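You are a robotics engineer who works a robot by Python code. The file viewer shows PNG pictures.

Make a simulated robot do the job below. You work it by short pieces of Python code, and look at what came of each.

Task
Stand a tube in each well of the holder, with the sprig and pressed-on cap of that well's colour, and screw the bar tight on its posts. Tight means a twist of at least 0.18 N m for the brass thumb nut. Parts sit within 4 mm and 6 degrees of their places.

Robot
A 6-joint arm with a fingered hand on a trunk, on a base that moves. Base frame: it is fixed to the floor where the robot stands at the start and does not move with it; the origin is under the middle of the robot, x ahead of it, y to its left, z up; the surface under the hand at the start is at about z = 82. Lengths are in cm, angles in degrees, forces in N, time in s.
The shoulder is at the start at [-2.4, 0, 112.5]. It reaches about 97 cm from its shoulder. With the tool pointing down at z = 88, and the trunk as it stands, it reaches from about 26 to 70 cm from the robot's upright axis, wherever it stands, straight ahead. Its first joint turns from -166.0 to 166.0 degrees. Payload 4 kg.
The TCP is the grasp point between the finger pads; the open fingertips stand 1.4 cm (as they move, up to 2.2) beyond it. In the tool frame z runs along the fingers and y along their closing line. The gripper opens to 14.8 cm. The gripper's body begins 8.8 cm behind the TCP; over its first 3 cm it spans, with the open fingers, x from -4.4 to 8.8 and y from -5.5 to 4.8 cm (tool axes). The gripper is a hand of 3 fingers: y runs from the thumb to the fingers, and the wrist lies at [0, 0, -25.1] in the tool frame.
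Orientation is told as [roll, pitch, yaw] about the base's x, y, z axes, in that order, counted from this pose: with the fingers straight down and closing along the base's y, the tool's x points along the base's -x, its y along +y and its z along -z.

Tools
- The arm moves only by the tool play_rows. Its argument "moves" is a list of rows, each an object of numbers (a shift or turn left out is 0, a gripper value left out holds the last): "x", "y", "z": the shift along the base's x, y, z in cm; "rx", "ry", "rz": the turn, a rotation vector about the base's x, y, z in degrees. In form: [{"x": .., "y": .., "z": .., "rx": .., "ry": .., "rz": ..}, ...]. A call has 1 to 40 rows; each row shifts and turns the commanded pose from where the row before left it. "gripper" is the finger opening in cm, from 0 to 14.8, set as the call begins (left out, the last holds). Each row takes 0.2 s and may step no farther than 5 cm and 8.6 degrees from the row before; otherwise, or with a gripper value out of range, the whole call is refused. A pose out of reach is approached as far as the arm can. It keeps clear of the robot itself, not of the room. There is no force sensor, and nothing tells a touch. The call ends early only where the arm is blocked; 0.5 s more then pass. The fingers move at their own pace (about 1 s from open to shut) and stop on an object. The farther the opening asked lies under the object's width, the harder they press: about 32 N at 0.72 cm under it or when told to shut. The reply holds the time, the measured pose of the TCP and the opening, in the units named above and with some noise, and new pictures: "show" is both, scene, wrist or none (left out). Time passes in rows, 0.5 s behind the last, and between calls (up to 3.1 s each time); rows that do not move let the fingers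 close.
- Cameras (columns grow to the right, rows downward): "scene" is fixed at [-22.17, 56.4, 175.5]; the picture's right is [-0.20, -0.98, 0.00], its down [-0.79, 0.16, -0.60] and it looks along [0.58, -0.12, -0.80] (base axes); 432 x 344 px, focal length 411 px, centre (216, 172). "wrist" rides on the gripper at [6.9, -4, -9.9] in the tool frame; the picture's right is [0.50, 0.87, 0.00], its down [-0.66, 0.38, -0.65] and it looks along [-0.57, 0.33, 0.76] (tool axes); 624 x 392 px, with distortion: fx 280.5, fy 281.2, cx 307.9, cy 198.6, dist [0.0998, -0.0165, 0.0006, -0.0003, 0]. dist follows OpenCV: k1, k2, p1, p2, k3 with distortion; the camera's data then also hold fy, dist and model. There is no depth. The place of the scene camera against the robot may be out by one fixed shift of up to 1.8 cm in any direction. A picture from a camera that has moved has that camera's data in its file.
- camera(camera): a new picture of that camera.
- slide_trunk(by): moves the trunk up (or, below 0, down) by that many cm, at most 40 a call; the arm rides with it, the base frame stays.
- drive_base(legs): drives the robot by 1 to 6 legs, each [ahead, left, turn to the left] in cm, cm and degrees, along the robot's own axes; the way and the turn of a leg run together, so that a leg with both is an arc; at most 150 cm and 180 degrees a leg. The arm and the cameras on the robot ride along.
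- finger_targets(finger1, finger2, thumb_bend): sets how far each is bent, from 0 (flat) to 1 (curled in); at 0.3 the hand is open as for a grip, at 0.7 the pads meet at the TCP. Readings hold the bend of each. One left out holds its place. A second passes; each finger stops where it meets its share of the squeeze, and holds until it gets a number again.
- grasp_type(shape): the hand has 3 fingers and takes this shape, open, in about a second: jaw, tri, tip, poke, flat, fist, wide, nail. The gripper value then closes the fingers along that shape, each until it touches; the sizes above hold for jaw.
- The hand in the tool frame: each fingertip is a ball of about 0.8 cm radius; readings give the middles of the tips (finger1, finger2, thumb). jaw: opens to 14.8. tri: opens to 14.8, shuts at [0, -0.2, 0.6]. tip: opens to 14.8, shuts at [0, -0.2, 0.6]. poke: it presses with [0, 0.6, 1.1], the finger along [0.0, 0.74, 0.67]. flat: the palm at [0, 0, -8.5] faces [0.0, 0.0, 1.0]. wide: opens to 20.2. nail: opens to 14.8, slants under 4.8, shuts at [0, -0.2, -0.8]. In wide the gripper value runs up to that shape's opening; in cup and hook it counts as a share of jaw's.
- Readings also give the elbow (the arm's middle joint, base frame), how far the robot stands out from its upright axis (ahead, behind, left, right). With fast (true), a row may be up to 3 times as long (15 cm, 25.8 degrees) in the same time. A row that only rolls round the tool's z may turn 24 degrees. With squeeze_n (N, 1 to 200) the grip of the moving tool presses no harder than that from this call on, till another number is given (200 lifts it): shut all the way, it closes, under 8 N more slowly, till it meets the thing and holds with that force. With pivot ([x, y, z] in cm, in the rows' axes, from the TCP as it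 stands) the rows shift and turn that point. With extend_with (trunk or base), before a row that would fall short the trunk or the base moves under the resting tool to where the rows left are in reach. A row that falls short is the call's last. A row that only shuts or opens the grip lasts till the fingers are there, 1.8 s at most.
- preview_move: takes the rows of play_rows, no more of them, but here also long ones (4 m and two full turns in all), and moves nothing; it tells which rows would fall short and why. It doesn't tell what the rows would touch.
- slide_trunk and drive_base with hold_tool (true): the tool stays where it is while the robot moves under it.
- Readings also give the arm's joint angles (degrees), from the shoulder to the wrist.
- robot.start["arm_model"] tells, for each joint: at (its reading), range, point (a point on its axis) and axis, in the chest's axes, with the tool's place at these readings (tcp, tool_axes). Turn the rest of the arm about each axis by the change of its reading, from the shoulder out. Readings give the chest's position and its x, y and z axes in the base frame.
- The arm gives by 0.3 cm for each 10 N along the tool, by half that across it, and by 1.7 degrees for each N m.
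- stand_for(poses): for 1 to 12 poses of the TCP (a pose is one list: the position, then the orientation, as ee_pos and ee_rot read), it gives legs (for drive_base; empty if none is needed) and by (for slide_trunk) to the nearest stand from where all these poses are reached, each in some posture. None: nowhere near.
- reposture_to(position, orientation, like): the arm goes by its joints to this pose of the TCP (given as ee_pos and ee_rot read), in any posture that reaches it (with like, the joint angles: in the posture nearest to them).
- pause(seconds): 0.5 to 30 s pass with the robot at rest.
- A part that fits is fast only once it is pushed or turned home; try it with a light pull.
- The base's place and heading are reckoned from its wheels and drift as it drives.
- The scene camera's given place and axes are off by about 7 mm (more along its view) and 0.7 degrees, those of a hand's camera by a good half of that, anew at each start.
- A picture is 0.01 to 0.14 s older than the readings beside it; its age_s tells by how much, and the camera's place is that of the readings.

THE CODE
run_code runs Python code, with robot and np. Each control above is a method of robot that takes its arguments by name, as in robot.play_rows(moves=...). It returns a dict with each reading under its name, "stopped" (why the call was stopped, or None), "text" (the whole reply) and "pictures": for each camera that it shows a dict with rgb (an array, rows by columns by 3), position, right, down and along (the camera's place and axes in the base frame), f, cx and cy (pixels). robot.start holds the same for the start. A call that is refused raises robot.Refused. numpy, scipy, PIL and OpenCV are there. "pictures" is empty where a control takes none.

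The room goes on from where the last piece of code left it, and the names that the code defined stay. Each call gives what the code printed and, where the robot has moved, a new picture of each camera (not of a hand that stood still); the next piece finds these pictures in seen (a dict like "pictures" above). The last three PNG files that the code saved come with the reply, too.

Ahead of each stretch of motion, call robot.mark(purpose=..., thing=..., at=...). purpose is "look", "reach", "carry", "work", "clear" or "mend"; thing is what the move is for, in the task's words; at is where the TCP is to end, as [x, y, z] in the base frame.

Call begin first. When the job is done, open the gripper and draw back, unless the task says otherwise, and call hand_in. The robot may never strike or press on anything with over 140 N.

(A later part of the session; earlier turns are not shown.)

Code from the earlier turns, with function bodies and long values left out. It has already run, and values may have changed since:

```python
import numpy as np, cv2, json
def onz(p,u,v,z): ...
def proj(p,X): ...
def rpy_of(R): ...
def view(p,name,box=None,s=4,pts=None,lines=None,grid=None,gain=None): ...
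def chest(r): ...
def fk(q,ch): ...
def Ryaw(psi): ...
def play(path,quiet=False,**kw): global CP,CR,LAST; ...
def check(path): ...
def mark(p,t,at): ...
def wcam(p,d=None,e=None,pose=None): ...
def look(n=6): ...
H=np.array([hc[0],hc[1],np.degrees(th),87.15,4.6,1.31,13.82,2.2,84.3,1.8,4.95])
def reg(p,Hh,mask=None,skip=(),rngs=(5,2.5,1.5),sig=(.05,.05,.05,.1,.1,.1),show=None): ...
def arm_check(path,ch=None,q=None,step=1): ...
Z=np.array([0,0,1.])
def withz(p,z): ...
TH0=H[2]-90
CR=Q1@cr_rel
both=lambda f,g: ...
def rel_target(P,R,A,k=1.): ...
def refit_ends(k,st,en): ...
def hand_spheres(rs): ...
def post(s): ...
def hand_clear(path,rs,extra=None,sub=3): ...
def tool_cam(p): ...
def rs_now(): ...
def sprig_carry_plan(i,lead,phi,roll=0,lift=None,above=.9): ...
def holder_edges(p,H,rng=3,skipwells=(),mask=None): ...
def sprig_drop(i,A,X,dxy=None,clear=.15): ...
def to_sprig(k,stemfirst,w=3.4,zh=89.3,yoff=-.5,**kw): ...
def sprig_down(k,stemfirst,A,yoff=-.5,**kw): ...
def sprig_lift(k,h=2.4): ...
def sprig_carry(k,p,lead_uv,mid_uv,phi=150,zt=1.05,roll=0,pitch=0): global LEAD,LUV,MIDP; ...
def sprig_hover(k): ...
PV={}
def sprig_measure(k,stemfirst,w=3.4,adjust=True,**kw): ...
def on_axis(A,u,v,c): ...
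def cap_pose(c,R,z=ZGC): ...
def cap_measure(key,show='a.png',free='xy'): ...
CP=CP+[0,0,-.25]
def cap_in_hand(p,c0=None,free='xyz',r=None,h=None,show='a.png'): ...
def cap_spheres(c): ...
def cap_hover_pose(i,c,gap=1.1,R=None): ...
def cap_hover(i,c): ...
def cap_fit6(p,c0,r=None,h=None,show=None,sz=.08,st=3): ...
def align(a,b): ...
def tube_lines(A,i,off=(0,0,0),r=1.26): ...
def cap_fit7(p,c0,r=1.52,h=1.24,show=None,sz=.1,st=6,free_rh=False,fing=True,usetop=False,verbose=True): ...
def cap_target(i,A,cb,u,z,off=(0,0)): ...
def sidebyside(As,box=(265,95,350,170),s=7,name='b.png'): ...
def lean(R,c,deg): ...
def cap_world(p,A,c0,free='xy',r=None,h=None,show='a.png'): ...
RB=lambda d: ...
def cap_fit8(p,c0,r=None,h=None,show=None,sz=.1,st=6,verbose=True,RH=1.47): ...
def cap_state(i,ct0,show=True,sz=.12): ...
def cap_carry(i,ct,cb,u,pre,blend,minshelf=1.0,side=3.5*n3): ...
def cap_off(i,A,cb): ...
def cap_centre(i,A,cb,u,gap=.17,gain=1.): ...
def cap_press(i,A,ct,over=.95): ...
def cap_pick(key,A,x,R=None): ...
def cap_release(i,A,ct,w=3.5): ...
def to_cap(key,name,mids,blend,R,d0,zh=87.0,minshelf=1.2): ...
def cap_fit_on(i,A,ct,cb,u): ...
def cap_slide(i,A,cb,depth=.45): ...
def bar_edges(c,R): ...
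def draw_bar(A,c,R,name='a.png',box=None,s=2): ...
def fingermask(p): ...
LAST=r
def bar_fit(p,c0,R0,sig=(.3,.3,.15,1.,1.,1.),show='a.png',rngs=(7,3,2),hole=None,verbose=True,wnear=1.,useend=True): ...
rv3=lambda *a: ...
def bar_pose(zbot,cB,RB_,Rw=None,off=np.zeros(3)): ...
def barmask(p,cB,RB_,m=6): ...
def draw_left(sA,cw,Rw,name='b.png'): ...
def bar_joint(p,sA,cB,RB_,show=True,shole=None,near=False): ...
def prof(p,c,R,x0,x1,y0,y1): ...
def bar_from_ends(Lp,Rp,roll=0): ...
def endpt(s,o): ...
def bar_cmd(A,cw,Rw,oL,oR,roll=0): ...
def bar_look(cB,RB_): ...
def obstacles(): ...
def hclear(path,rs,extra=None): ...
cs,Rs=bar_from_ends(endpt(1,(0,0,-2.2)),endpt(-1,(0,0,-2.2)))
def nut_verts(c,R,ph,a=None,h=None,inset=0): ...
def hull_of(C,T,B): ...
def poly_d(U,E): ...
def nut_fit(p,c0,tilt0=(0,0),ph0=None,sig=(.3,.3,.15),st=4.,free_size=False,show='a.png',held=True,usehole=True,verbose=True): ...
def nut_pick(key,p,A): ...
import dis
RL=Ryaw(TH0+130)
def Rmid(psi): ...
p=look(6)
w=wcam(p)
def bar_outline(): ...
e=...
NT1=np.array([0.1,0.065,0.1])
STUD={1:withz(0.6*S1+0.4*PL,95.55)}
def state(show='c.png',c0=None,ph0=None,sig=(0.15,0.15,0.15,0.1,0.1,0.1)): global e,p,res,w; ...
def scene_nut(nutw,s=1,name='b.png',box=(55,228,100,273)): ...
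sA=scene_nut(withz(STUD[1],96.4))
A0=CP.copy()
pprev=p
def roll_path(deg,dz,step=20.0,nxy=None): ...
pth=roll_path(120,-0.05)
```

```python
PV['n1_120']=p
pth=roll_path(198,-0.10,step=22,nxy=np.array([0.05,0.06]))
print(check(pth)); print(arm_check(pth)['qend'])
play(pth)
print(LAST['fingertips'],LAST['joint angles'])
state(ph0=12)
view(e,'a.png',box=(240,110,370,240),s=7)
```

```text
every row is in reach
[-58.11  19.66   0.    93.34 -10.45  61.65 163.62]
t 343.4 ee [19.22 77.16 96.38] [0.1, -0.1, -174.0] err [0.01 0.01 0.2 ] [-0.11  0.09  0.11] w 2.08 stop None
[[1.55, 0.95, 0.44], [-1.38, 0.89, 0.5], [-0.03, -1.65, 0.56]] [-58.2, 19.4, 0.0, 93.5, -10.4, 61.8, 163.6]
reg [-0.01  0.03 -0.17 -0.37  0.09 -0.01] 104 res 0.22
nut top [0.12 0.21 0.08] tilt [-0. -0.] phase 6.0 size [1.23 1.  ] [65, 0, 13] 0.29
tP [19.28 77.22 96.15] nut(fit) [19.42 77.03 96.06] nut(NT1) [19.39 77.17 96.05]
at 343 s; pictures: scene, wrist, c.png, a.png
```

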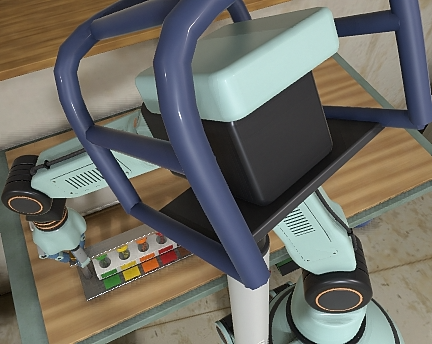

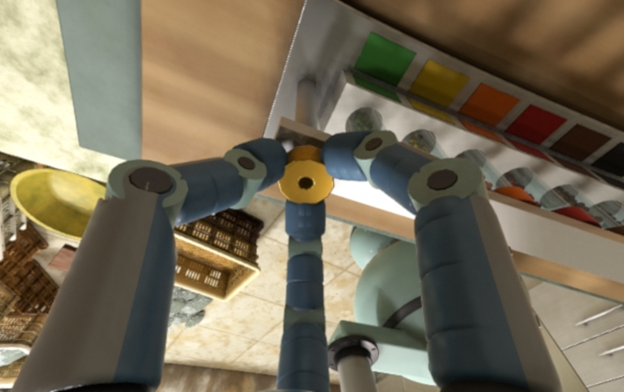

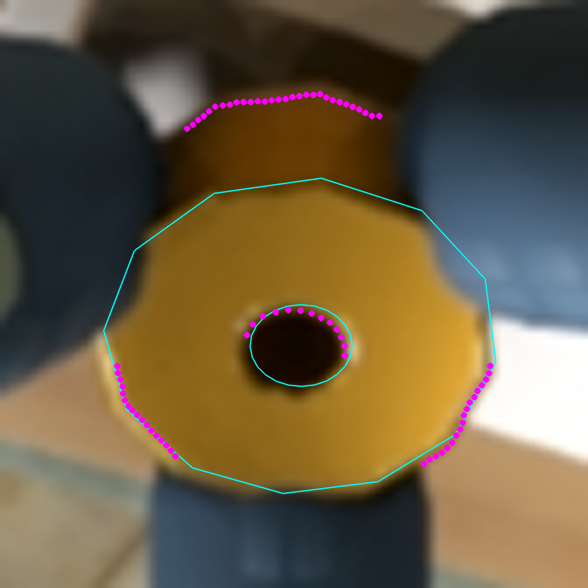

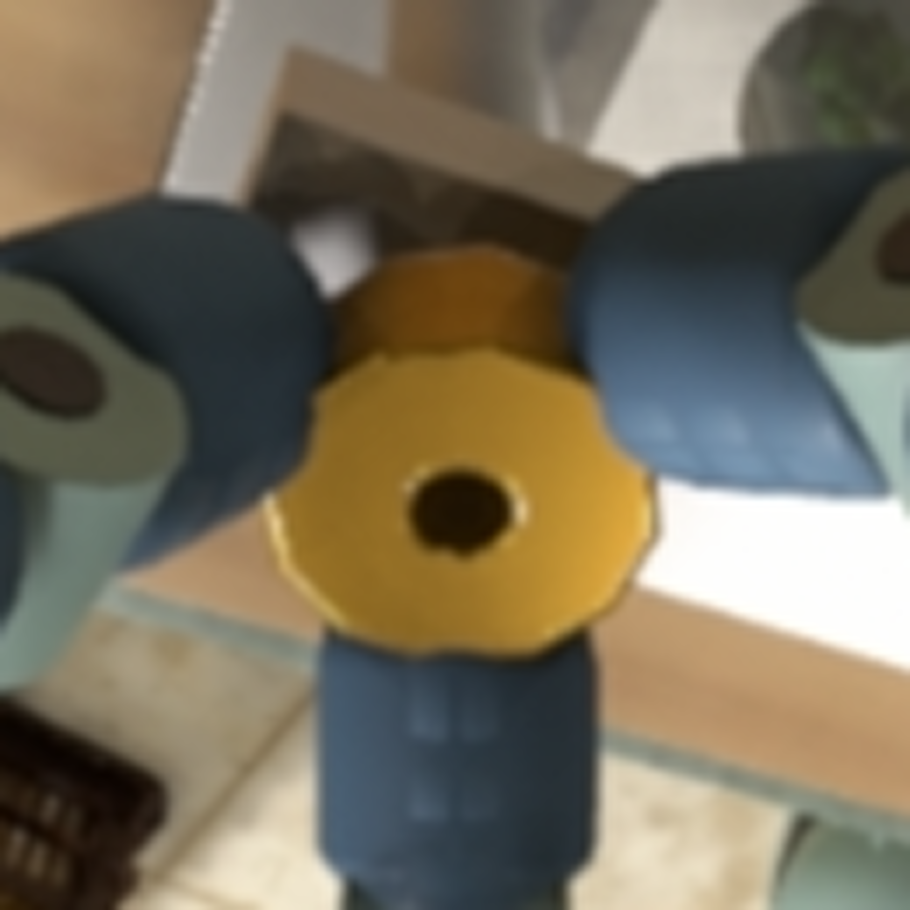

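```python
PV['n1_318']=p
from scipy import ndimage as ndi
def hole_uv(p,guess=(304.5,182.5),r=11):
    im=p['rgb'].astype(float).sum(2)
    u0,v0=int(round(guess[0])),int(round(guess[1]))
    sub=im[v0-r:v0+r+1,u0-r:u0+r+1]
    big=ndi.zoom(sub,8,order=3,grid_mode=True,mode='nearest')
    yy,xx=np.mgrid[:big.shape[0],:big.shape[1]]
    xs=(xx+0.5)/8-0.5-r+u0; ys=(yy+0.5)/8-0.5-r+v0
    rr=np.hypot(xs-guess[0],(ys-guess[1])*1.25)
    lo=np.percentile(big[rr<4],30); hi=np.percentile(big[(rr>9)&(rr<11)],25)
    m=(big<(lo+hi)/2)&(rr<10)
    lab,n=ndi.label(m); k=lab[np.unravel_index(np.argmin(rr),rr.shape)]
    m=lab==k
    return np.array([xs[m].mean(),ys[m].mean()]), m.sum()/64
def ray(cam,uv):
    a=onz(cam,uv[0],uv[1],0.0)-cam['position']; return cam['position'],a/np.linalg.norm(a)
def on_axis(cam,uv,S):
    o,d=ray(cam,uv)
    t=((S[:2]-o[:2])@d[:2])/(d[:2]@d[:2]); X=o+t*d
    return X
for k in ['n1h','n1_0','n1_120','n1_318']:
    q=PV[k]; ww=wcam(q)
    uv,a=hole_uv(q)
    e1=reg(q,H,barmask(ww,cs,Rs),tuple(range(6)),sig=(0.15,0.15,0.15,0.1,0.1,0.1))
    e2=reg(q,H,barmask(ww,cs,Rs),tuple(range(6)),sig=(0.1,0.1,0.05,0.03,0.03,0.05))
    print(k,uv,a,{kk:v[0] for kk,v in q['src'].items()})
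    print('   ',on_axis(ww,uv,STUD[1]),on_axis(e1,uv,STUD[1]),on_axis(e2,uv,STUD[1]))
sA=scene_nut(withz(STUD[1],96.2))
e=reg(p,H,barmask(w,cs,Rs),tuple(range(6)),sig=(0.15,0.15,0.15,0.1,0.1,0.1),show='a.png')
```

```text
reg [ 0.05  0.02 -0.03  0.01 -0.    0.01] 27 res 0.13
reg [ 0.05  0.03 -0.    0.   -0.    0.  ] 27 res 0.13
n1h [303.52 181.38] 127.28125 {'cmd': array([19.4 , 77.16, 99.6 ]), 'ee': array([19.43, 77.24, 99.33]), 'cam': array([19.52, 77.33, 99.54])}
Traceback (most recent call last):
  File "code198", line 28, in <module>
    print('   ',on_axis(ww,uv,STUD[1]),on_axis(e1,uv,STUD[1]),on_axis(e2,uv,STUD[1]))
                ~~~~~~~^^^^^^^^^^^^^^^
  File "code198", line 19, in on_axis
    o,d=ray(cam,uv)
        ~~~^^^^^^^^
  File "code198", line 17, in ray
    a=onz(cam,uv[0],uv[1],0.0)-cam['position']; return cam['position'],a/np.linalg.norm(a)
      ~~~^^^^^^^^^^^^^^^^^^^^^
  File "code2", line 21, in onz
    o,d=ray(p,u,v); return o+d*(z-o[2])/d[2]
        ~~~^^^^^^^
TypeError: ray() takes 2 positional arguments but 3 were given
at 343 s; pictures: none, as the robot has not moved
```

```python
import cv2
def ray(p,u,v):
    fx=p['f']; fy=p.get('fy',fx)
    x=(u-p['cx'])/fx; y=(v-p['cy'])/fy
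    if p.get('dist') is not None:
        k1,k2,p1,p2,k3=p['dist']; xd,yd=x,y
        for _ in range(30):
            r2=x*x+y*y; k=1+k1*r2+k2*r2*r2+k3*r2**3
            x,y=(xd-2*p1*x*y-p2*(r2+2*x*x))/k,(yd-p1*(r2+2*y*y)-2*p2*x*y)/k
    d=np.asarray(p['right'])*x+np.asarray(p['down'])*y+np.asarray(p['along'])
    return np.asarray(p['position'],float), d/np.linalg.norm(d)
for cam in (w,sA):
  for uv in ((50,60),(300,180)):
    X=onz(cam,uv[0],uv[1],90.); print(uv,proj(cam,X[None]))
def on_axis(cam,uv,S):
    o,d=ray(cam,uv[0],uv[1])
    t=((S[:2]-o[:2])@d[:2])/(d[:2]@d[:2]); X=o+t*d
    return X
for k in ['n1h','n1_0','n1_120','n1_318']:
    q=PV[k]; ww=wcam(q)
    uv,a=hole_uv(q)
    e1=reg(q,H,barmask(ww,cs,Rs),tuple(range(6)),sig=(0.15,0.15,0.15,0.1,0.1,0.1))
    e2=reg(q,H,barmask(ww,cs,Rs),tuple(range(6)),sig=(0.1,0.1,0.05,0.03,0.03,0.05))
    print(k,uv,a,{kk:v[0] for kk,v in q['src'].items()})
    print('   ',on_axis(ww,uv,STUD[1]),on_axis(e1,uv,STUD[1]),on_axis(e2,uv,STUD[1]))
sA=scene_nut(withz(STUD[1],96.2))
e=reg(p,H,barmask(w,cs,Rs),tuple(range(6)),sig=(0.15,0.15,0.15,0.1,0.1,0.1),show='a.png')
```

```text
(50, 60) [[50. 60.]]
(300, 180) [[300. 180.]]
(50, 60) [[50. 60.]]
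(300, 180) [[300. 180.]]
reg [ 0.05  0.02 -0.03  0.01 -0.    0.01] 27 res 0.13
reg [ 0.05  0.03 -0.    0.   -0.    0.  ] 27 res 0.13
n1h [303.52 181.38] 127.28125 {'cmd': array([19.4 , 77.16, 99.6 ]), 'ee': array([19.43, 77.24, 99.33]), 'cam': array([19.52, 77.33, 99.54])}
    [19.42 77.18 99.28] [19.43 77.21 99.19] [19.43 77.21 99.21]
reg [ 0.13  0.04  0.02  0.01 -0.01  0.02] 31 res 0.07
reg [ 0.13  0.04  0.    0.   -0.    0.01] 31 res 0.07
n1_0 [303.3  181.64] 124.765625 {'cmd': array([19.17, 77.19, 96.33]), 'ee': array([19.24, 77.2 , 96.33]), 'cam': array([19.3 , 77.16, 96.44])}
    [19.41 77.07 96.48] [19.42 77.12 96.33] [19.42 77.12 96.32]
reg [ 0.04 -0.02 -0.06  0.02  0.   -0.03] 20 res 0.13
reg [ 0.03 -0.03 -0.01  0.    0.   -0.01] 20 res 0.15
n1_120 [304.12 183.12] 105.921875 {'cmd': array([19.33, 77.06, 96.28]), 'ee': array([19.43, 77.02, 96.26]), 'cam': array([19.56, 77.11, 96.44])}
    [19.36 77.13 96.38] [19.4  77.1  96.33] [19.39 77.1  96.37]
reg [-0.01  0.03 -0.17 -0.37  0.09 -0.01] 104 res 0.22
reg [-0.05  0.01  0.   -0.    0.    0.02] 96 res 0.15
n1_318 [305.12 182.73] 130.15625 {'cmd': array([19.21, 77.15, 96.18]), 'ee': array([19.22, 77.16, 96.38]), 'cam': array([19.39, 77.24, 96.28])}
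    [19.42 77.07 96.33] [19.41 77.09 96.15] [19.4  77.1  96.38]
reg [-0.01  0.03 -0.17 -0.37  0.09 -0.01] 104 res 0.22
at 343 s; pictures: b.png, a.png
```

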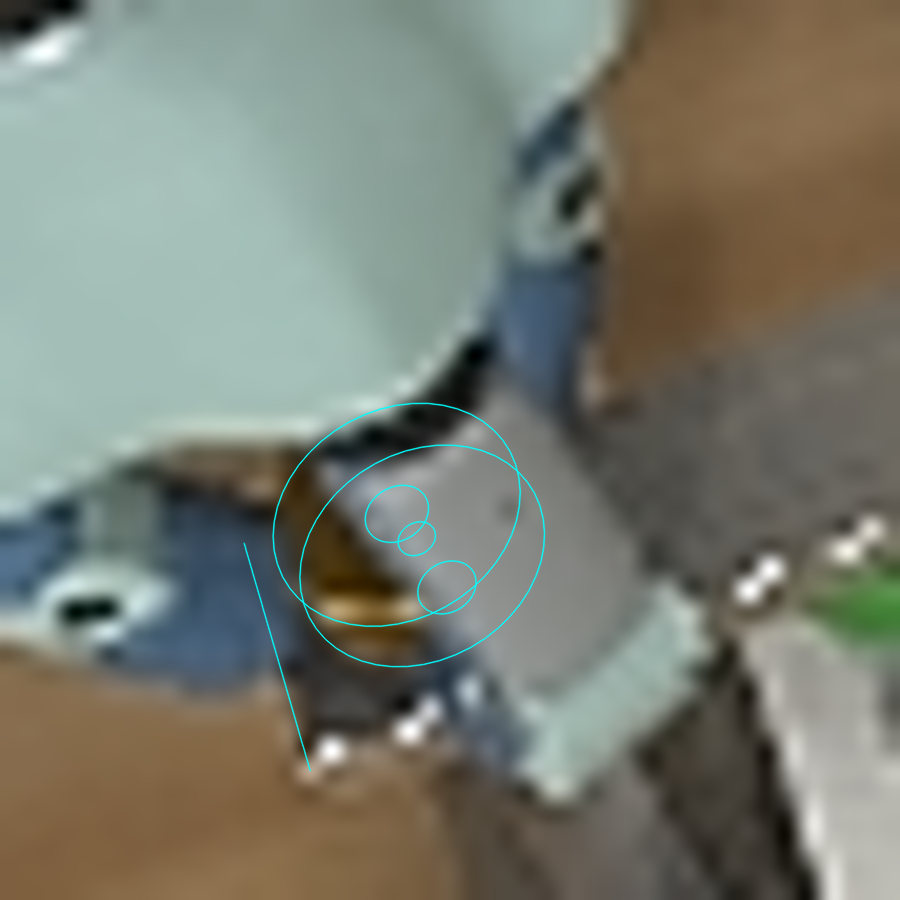

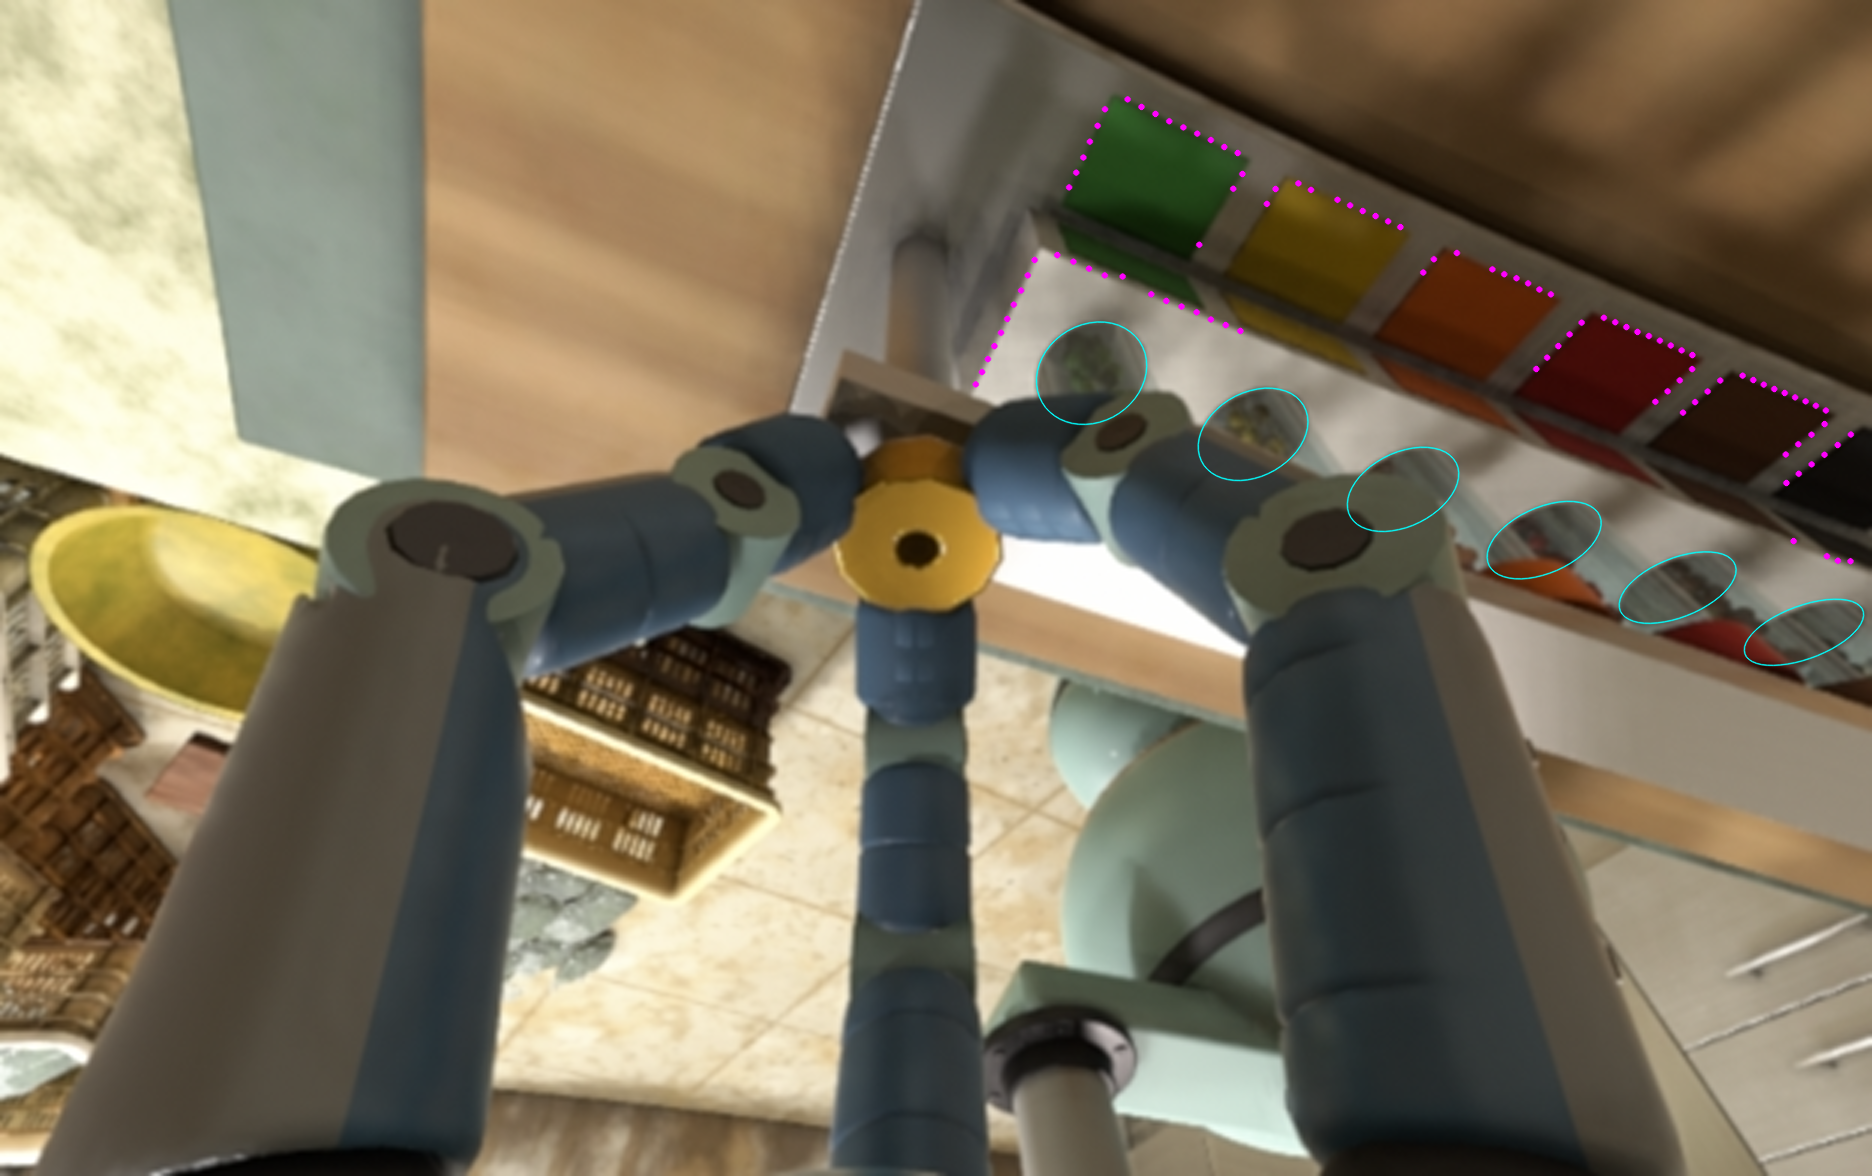

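```python
from PIL import Image
PV['n1_318']=look(16)
def strip(keys,box,s,gam=0.5,name='a.png'):
    ims=[]
    for k in keys:
        q=PV[k] if isinstance(k,str) else k
        a=q['rgb'][box[1]:box[3],box[0]:box[2]].astype(float)/255
        ims.append(np.array(Image.fromarray((a**gam*255).astype(np.uint8)).resize(((box[2]-box[0])*s,(box[3]-box[1])*s),Image.BICUBIC)))
    Image.fromarray(np.concatenate(ims,1)).save(name)
strip(['n1h',pprev,'n1_0','n1_120','n1_318'],(291,170,319,196),13,0.45)
strip([pprev,'n1_0','n1_120','n1_318'],(270,125,340,210),6,0.6,'b.png')
print(PV['n1_0']['read']['joint angles'],PV['n1_120']['read']['joint angles'],PV['n1_318']['read']['joint angles'],pprev['read']['joint angles'])
```

```text
[-58.4, 19.2, 0.0, 93.7, -10.7, 61.5, -154.2] [-57.9, 19.4, 0.0, 93.4, -10.2, 61.8, -35.0] [-58.2, 19.4, 0.0, 93.5, -10.4, 61.8, 163.6] [-58.3, 19.2, 0.0, 93.3, -10.5, 62.0, -154.4]
at 343 s; pictures: a.png, b.png
```

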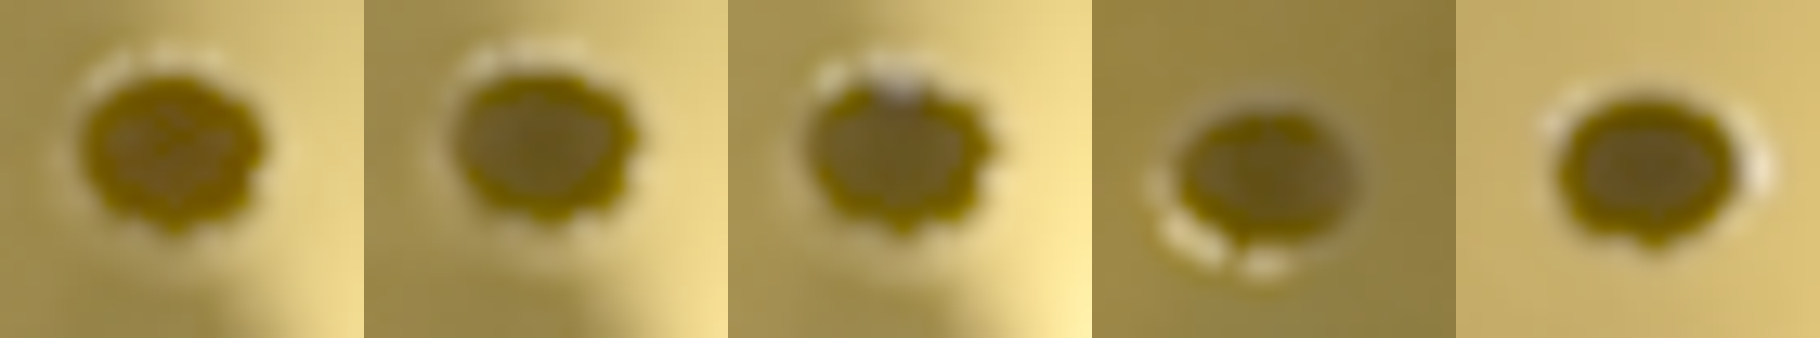

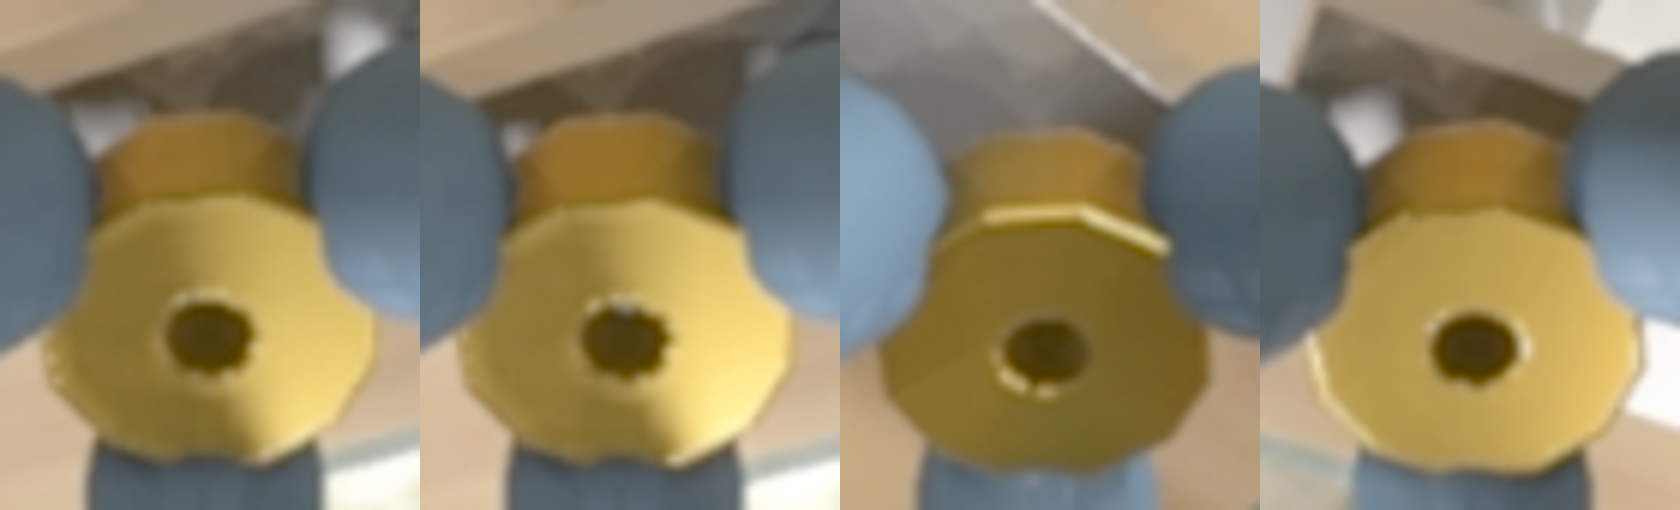

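```python
A0=CP.copy(); R0=CR.copy()
play([(A0+Z*0.3,R0),(A0+Z*0.6,R0),(A0+Z*0.85,R0)])
print(LAST['fingertips'],LAST['joint angles'])
p=look(8); PV['n1_pull']=p
def nut_h(q,S):
    ww=wcam(q); uv,a=hole_uv(q)
    e2=reg(q,H,barmask(ww,cs,Rs),tuple(range(6)),sig=(0.1,0.1,0.05,0.03,0.03,0.05))
    print('hole',uv,'nut top',on_axis(ww,uv,S),on_axis(e2,uv,S),'tP',e2['tP'])
    return e2
nut_h(PV['n1_318'],STUD[1]); e=nut_h(p,STUD[1])
strip(['n1_318','n1_pull'],(240,110,370,240),7,0.8)
```

```text
t 344.5 ee [19.11 77.08 96.39] [0.3, -0.1, -174.0] err [-0.1  -0.07 -0.64] [  -0.13   -0.46 -174.  ] w 2.08 stop None
[[1.55, 0.95, 0.44], [-1.38, 0.89, 0.5], [-0.03, -1.65, 0.56]] [-58.3, 19.3, 0.0, 93.3, -10.4, 62.2, 163.6]
reg [-0.05  0.01  0.01 -0.    0.    0.03] 100 res 0.14
hole [305.11 182.73] nut top [19.42 77.07 96.33] [19.4  77.1  96.39] tP [19.25 77.2  96.32]
reg [-0.02 -0.03 -0.01  0.    0.   -0.  ] 4 res 0.4
hole [305.09 180.88] nut top [19.43 76.99 96.58] [19.43 76.97 96.61] tP [19.17 77.11 96.46]
at 344 s; pictures: scene, wrist, a.png
```

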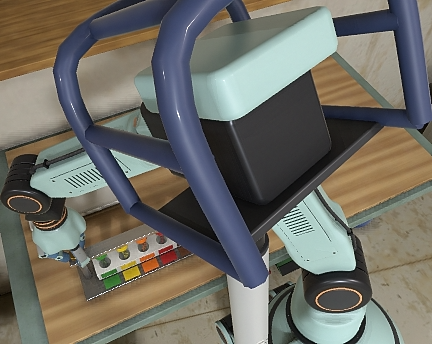

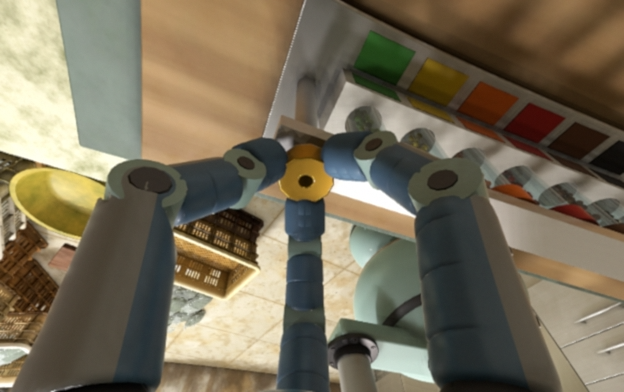

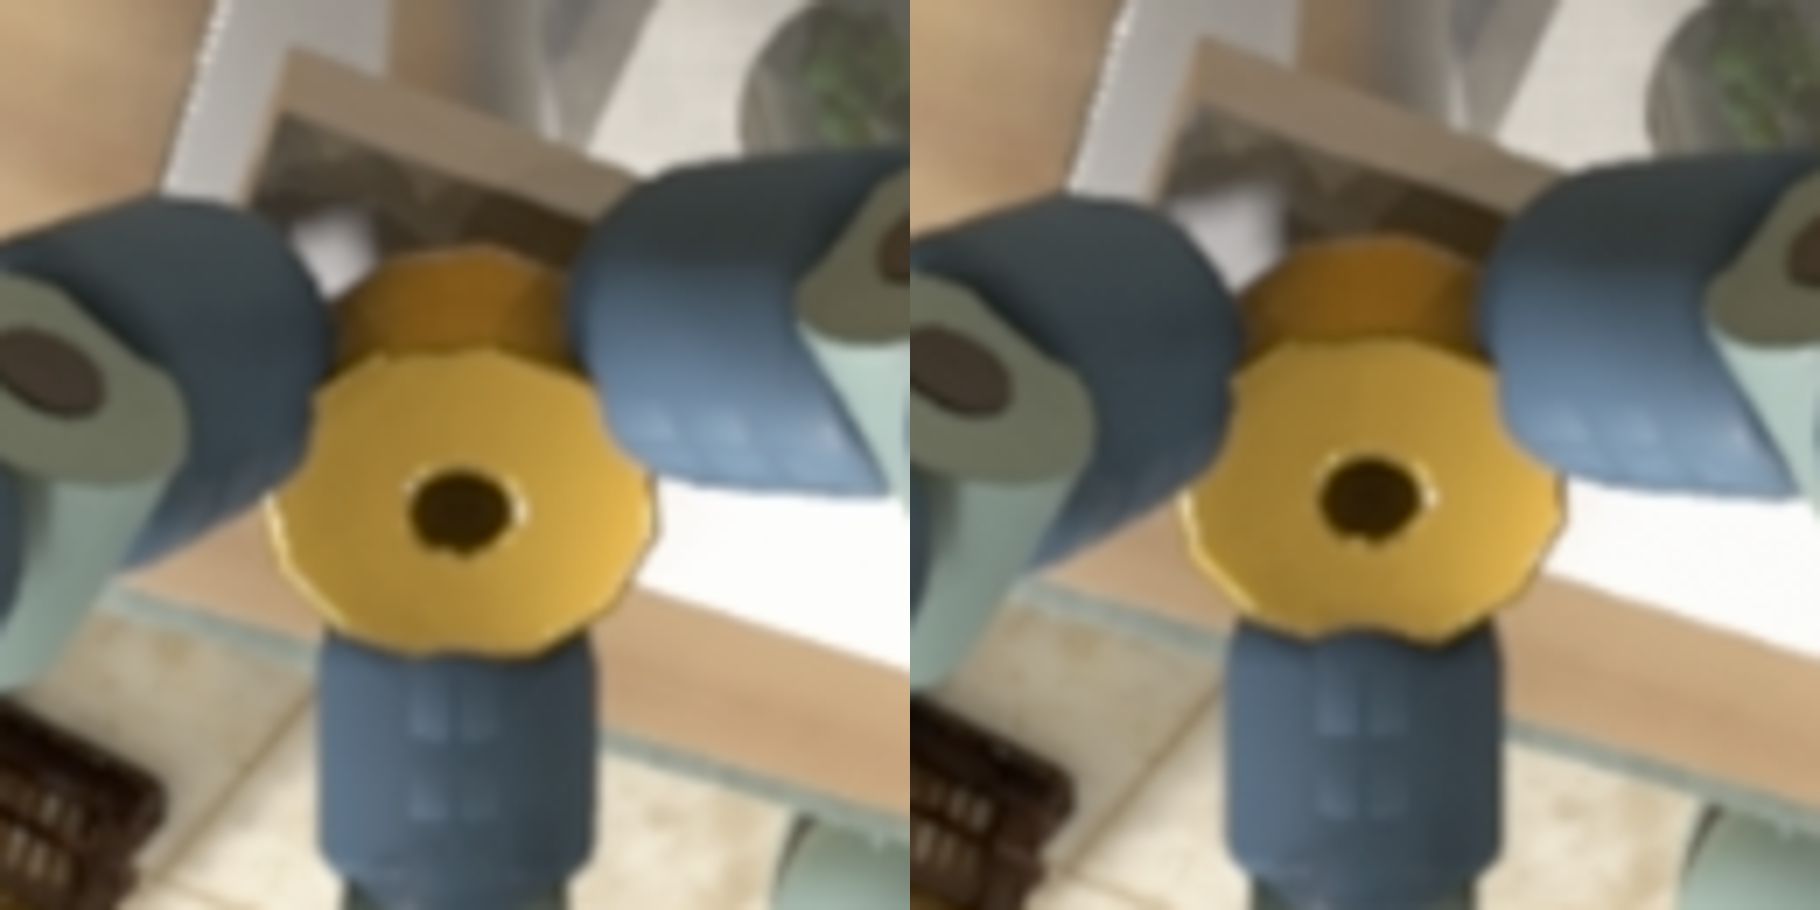

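```python
AX={1:np.array([19.26,77.07])}
def roll_to(deg,P1,step=23.5,lead=0):
    # pure roll about tool z with a straight small shift to P1; the shift is done in the first rows
    n=int(np.ceil(abs(deg)/step)); P0=CP.copy(); R0=CR.copy()
    out=[]
    for i in range(1,n+1):
        f=i/n
        out.append((P0+(P1-P0)*f,R0@rv3(0,0,deg*f)))
    return out
def unwind(deg,P1,wopen=3.4):
    R0=CR.copy(); n=int(np.ceil((abs(deg)-6)/23.5))
    out=[(P1,R0),(P1,R0@rv3(0,0,-6))]+[(P1,R0@rv3(0,0,-6-(deg-6)*i/n)) for i in range(1,n+1)]
    return out
pth=unwind(318,np.r_[AX[1],96.6])
print(check(pth),arm_check(pth)['qend'])
play(pth,gripper=3.4)
print(LAST['fingertips'],LAST['joint angles'])
p=look(8); PV['n1_o1']=p
e=nut_h(p,STUD[1]); nut_h(PV['n1_0'],STUD[1])
res=nut_fit(p,e['tR'].T@(withz(STUD[1],96.3)-e['tP']),sig=(0.1,0.1,0.2),show='c.png',held=False)
strip(['n1_0','n1_o1'],(240,110,370,240),7,0.8)
```

```text
Traceback (most recent call last):
  File "code28", line 11, in arm_check
    q,e=ik(p,R,q,ch)
        ~~^^^^^^^^^^
  File "code7", line 25, in ik
    r=least_squares(f,np.array(qs,float)[idx],x_scale=50)
  File "code7", line 23, in f
    a,b,_=fk(q,ch)
          ~~^^^^^^
  File "code7", line 12, in fk
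    Ri=Rot.from_rotvec(AX[i]/np.linalg.norm(AX[i])*np.radians(q[i]-q0[i])).as_matrix()
                       ~~^^^
KeyError: 0
at 344 s; pictures: scene, wrist
```

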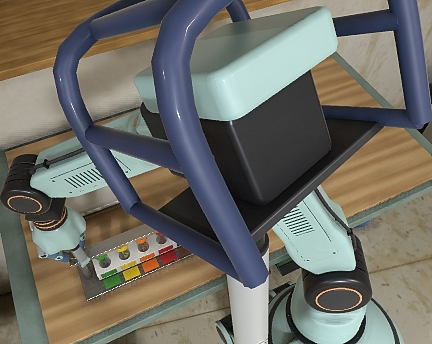

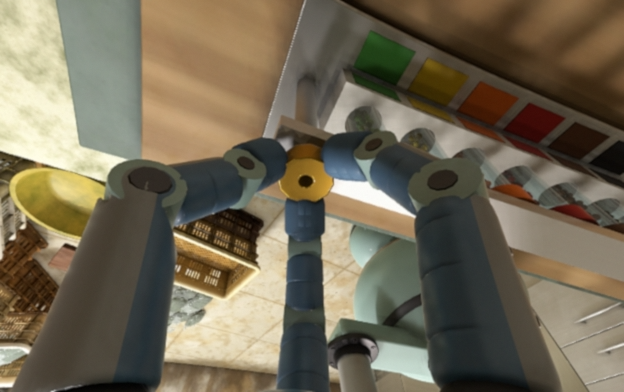

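```python
AXC={1:np.array([19.26,77.07])}
am=robot.start['arm_model']; print(am)
import types
mine=set('p sA NT1 RL PL hov Rmid wps path P_ R_ res w L be bar_outline a nutw bm fm e tipuv off S1 nw STUD d tgt state scene_nut A0 pprev roll_path pth hole_uv ray on_axis k q ww uv e1 e2 cam X strip R0 nut_h AX roll_to unwind nm f s AXC'.split())
def gl(code):
    s_=set(i.argval for i in dis.get_instructions(code) if i.opname=='LOAD_GLOBAL')
    for c in code.co_consts:
        if isinstance(c,types.CodeType): s_|=gl(c)
    return s_
USED=set()
for nm_,f_ in list(globals().items()):
    if isinstance(f_,types.FunctionType) and f_.__code__.co_filename.startswith('code'):
        g_=gl(f_.__code__); USED|=g_
        if nm_ not in mine and g_&mine: print(nm_,g_&mine)
print(sorted(USED))
```

```text
{'at': [-64.57, 16.8, 0.0, 83.31, -7.07, 76.67, -23.98], 'range': [[-164.0, 164.0], [-84.0, 118.0], [0.0, 0.0], [2.0, 147.0], [-164.0, 164.0], [-115.0, 115.0], [-172.0, 172.0]], 'point': [[3.0, 0.0, -16.75], [3.0, 0.0, 0.0], [4.39, 2.93, 10.75], [9.21, 13.06, 34.74], [14.17, 23.49, 36.55], [24.1, 44.39, 32.42], [25.03, 44.39, 25.48]], 'axis': [[0.0, 0.0, -1.0], [-0.9031, 0.4294, 0.0], [0.0, 0.0, 0.0], [-0.9031, 0.4294, 0.0], [0.4227, 0.8891, -0.1756], [-0.9055, 0.4066, -0.1211], [0.1327, 0.0004, -0.9912]], 'slides': [False, False, False, False, False, False, False], 'tcp': [27.43, 44.4, 7.57], 'tool_axes': [[-0.9912, 0.0002, -0.1327], [0.0002, 1.0, 0.0005], [0.1327, 0.0004, -0.9912]]}
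onz {'ray'}
tri {'ray'}
Rtool {'R0'}
rpy_of {'R0'}
fk {'AX'}
Ryaw {'R0'}
ba {'tipuv'}
ba2 {'tipuv'}
held_tube {'R0'}
Rchain {'AX'}
['A1', 'AM', 'AX', 'B0', 'BARTOP', 'BL_', 'BT_', 'BW', 'BW_', 'CAPH', 'CAPR', 'CAPTOP', 'COL', 'CP', 'CR', 'CT0', 'E1', 'E2', 'EV', 'Exception', 'FD', 'FILLED', 'G0', 'GOFF', 'H', 'HC', 'HE', 'HM', 'HN', 'HOFF', 'Image', 'KD', 'L1', 'L2', 'LAST', 'LEAD', 'LOG', 'LT', 'MA', 'MIDP', 'MK', 'MN', 'MR', 'MT', 'NA', 'NEXT', 'NH', 'NT0', 'NT1', 'NUTR', 'NUTTOP', 'OBS', 'OLD', 'P', 'POSTT', 'PT', 'PTS', 'PV', 'QB', 'R0', 'RCAP', 'RG', 'RH_', 'RT', 'Rchain', 'Rins', 'Rot', 'Rpick', 'Rs', 'Rtool', 'RuntimeError', 'Rw0', 'Ryaw', 'Rz', 'SC', 'SHZ', 'SP', 'STZ', 'S_', 'Slerp', 'TA', 'TB', 'TH', 'TH0', 'TOP', 'TR', 'TRAD', 'TU', 'VIEWS', 'VW', 'WT', 'Z', 'ZG', 'ZS', 'ZT', '_hc', '_r', 'abs', 'adj', 'align', 'arm_check', 'armpts', 'attach', 'axes_of', 'bar_edges', 'bar_from_ends', 'bar_outline', 'barmask', 'blueness', 'bool', 'camR', 'camof', 'cap_centre', 'cap_fit8', 'cap_in_hand', 'cap_off', 'cap_pose', 'cap_press', 'cap_slide', 'cap_spheres', 'cap_state', 'cap_world', 'ch0', 'check', 'chest', 'circ', 'cs', 'curve', 'cv2', 'cyl_outline', 'cyl_res', 'dS', 'dW', 'dict', 'dis', 'draw_left', 'e', 'edges', 'ee', 'endpt', 'enumerate', 'fik', 'fingermask', 'fit_cap', 'fit_cyl', 'fk', 'float', 'gaussian_filter', 'gl', 'go', 'grip', 'grip_centre', 'hand_clear', 'hand_spheres', 'hasattr', 'hc', 'held_tube', 'hloc', 'hn', 'holder_edges', 'hole_uv', 'hres', 'ht', 'hworld', 'hx', 'ik', 'int', 'isinstance', 'jac', 'lean', 'least_squares', 'len', 'lin_im', 'list', 'look', 'map', 'map_coordinates', 'mark', 'max', 'meanR', 'min', 'n3', 'ndi', 'nn', 'notube', 'np', 'nt', 'nut_fit', 'oB', 'obstacles', 'on_axis', 'onz', 'ortho', 'ortho2', 'p', 'plan', 'play', 'post', 'print',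 'proj', 'q0', 'range', 'ray', 'rays', 'reg', 'rel', 'rel_target', 'res', 'resample', 'robot', 'rot_to', 'round', 'rs_now', 'rv3', 'rv_', 's0', 'samp', 'set', 'sh', 'shelf_clear', 'shift_world', 'sidebyside', 'snap', 'sorted', 'split', 'sprig_grasp_pose', 'sprig_hover', 'sprig_measure', 'status', 'str', 'sum', 't3', 'tipcircles', 'tips', 'tipuv', 'tool_cam', 'torows', 'tpose', 'tri', 'tt', 'tuple', 'types', 'view', 'w', 'wcam', 'well', 'withz', 'xy', 'zip']
at 344 s; pictures: none, as the robot has not moved
```

```python
AX=np.array(am['axis'],float); R0=np.diag([-1.,1.,-1.])
print(Ryaw(TH0+130)-RL)
print(rpy_of(CR), CP, LAST['ee_rot'], LAST['ee_pos'])
print(fk(LAST['joint angles'],chest(LAST))[:2])
p=look(8); PV['n1_pull']=p
e=nut_h(p,STUD[1])
def unwind(deg,P1,wopen=3.4):
    Ra=CR.copy(); n=int(np.ceil((abs(deg)-6)/23.5))
    return [(P1,Ra),(P1,Ra@rv3(0,0,-6))]+[(P1,Ra@rv3(0,0,-6-(deg-6)*i/n)) for i in range(1,n+1)]
pth=unwind(318,np.r_[AXC[1],96.6])
print(check(pth),arm_check(pth)['qend'])
```

```text
[[0. 0. 0.]
 [0. 0. 0.]
 [0. 0. 0.]]
[   0.      0.   -174.11] [19.21 77.15 97.03] [0.3, -0.1, -174.0] [19.11, 77.08, 96.39]
(array([19.06, 77.1 , 96.5 ]), array([[ 0.99,  0.1 , -0.  ],
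       [ 0.1 , -0.99, -0.  ],
       [-0.  ,  0.  , -1.  ]]))
reg [ 0.04  0.07 -0.   -0.   -0.    0.  ] 101 res 0.15
hole [305.09 180.87] nut top [19.42 77.08 96.51] [19.4  77.11 96.41] tP [19.23 77.2  96.46]
every row is in reach [ -58.09   19.16    0.     93.31  -10.4    62.13 -154.51]
at 344 s; pictures: scene, wrist
```

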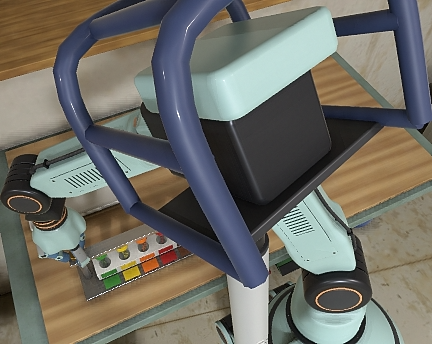

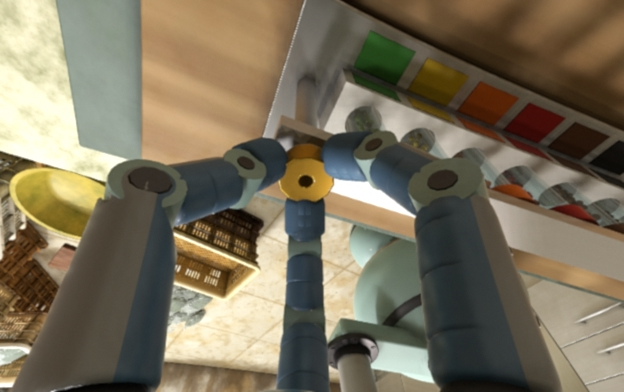

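```python
play(pth,gripper=3.4)
print(LAST['fingertips'],LAST['joint angles'])
p=look(8); PV['n1_o1']=p
e=nut_h(p,STUD[1]); nut_h(PV['n1_0'],STUD[1])
res=nut_fit(p,e['tR'].T@(withz(STUD[1],96.3)-e['tP']),sig=(0.1,0.1,0.2),show='c.png',held=False)
strip(['n1_0','n1_o1'],(240,110,370,240),7,0.8)
sA=scene_nut(withz(STUD[1],96.35))
```

```text
t 348.2 ee [19.17 76.94 96.42] [0.1, 0.1, 144.3] err [-0.09 -0.13 -0.18] [-0.14 -0.02  0.41] w 3.5 stop None
[[2.25, 1.27, 0.55], [-2.13, 1.29, 0.61], [-0.02, -2.49, 0.45]] [-58.2, 19.3, 0.0, 93.4, -10.4, 62.1, -154.8]
reg [ 0.12  0.05 -0.    0.   -0.    0.01] 32 res 0.07
hole [301.35 180.37] nut top [19.41 77.03 96.4 ] [19.41 77.1  96.25] tP [19.38 77.11 96.41]
reg [ 0.13  0.04  0.    0.   -0.    0.01] 31 res 0.07
hole [303.3  181.64] nut top [19.41 77.07 96.48] [19.42 77.12 96.32] tP [19.39 77.22 96.38]
nut top [ 0.17 -0.07 -0.02] tilt [-0.  0.] phase 28.1 size [1.23 1.  ] [168, 1, 15] 0.4
at 348 s; pictures: scene, wrist, c.png, a.png, b.png
```

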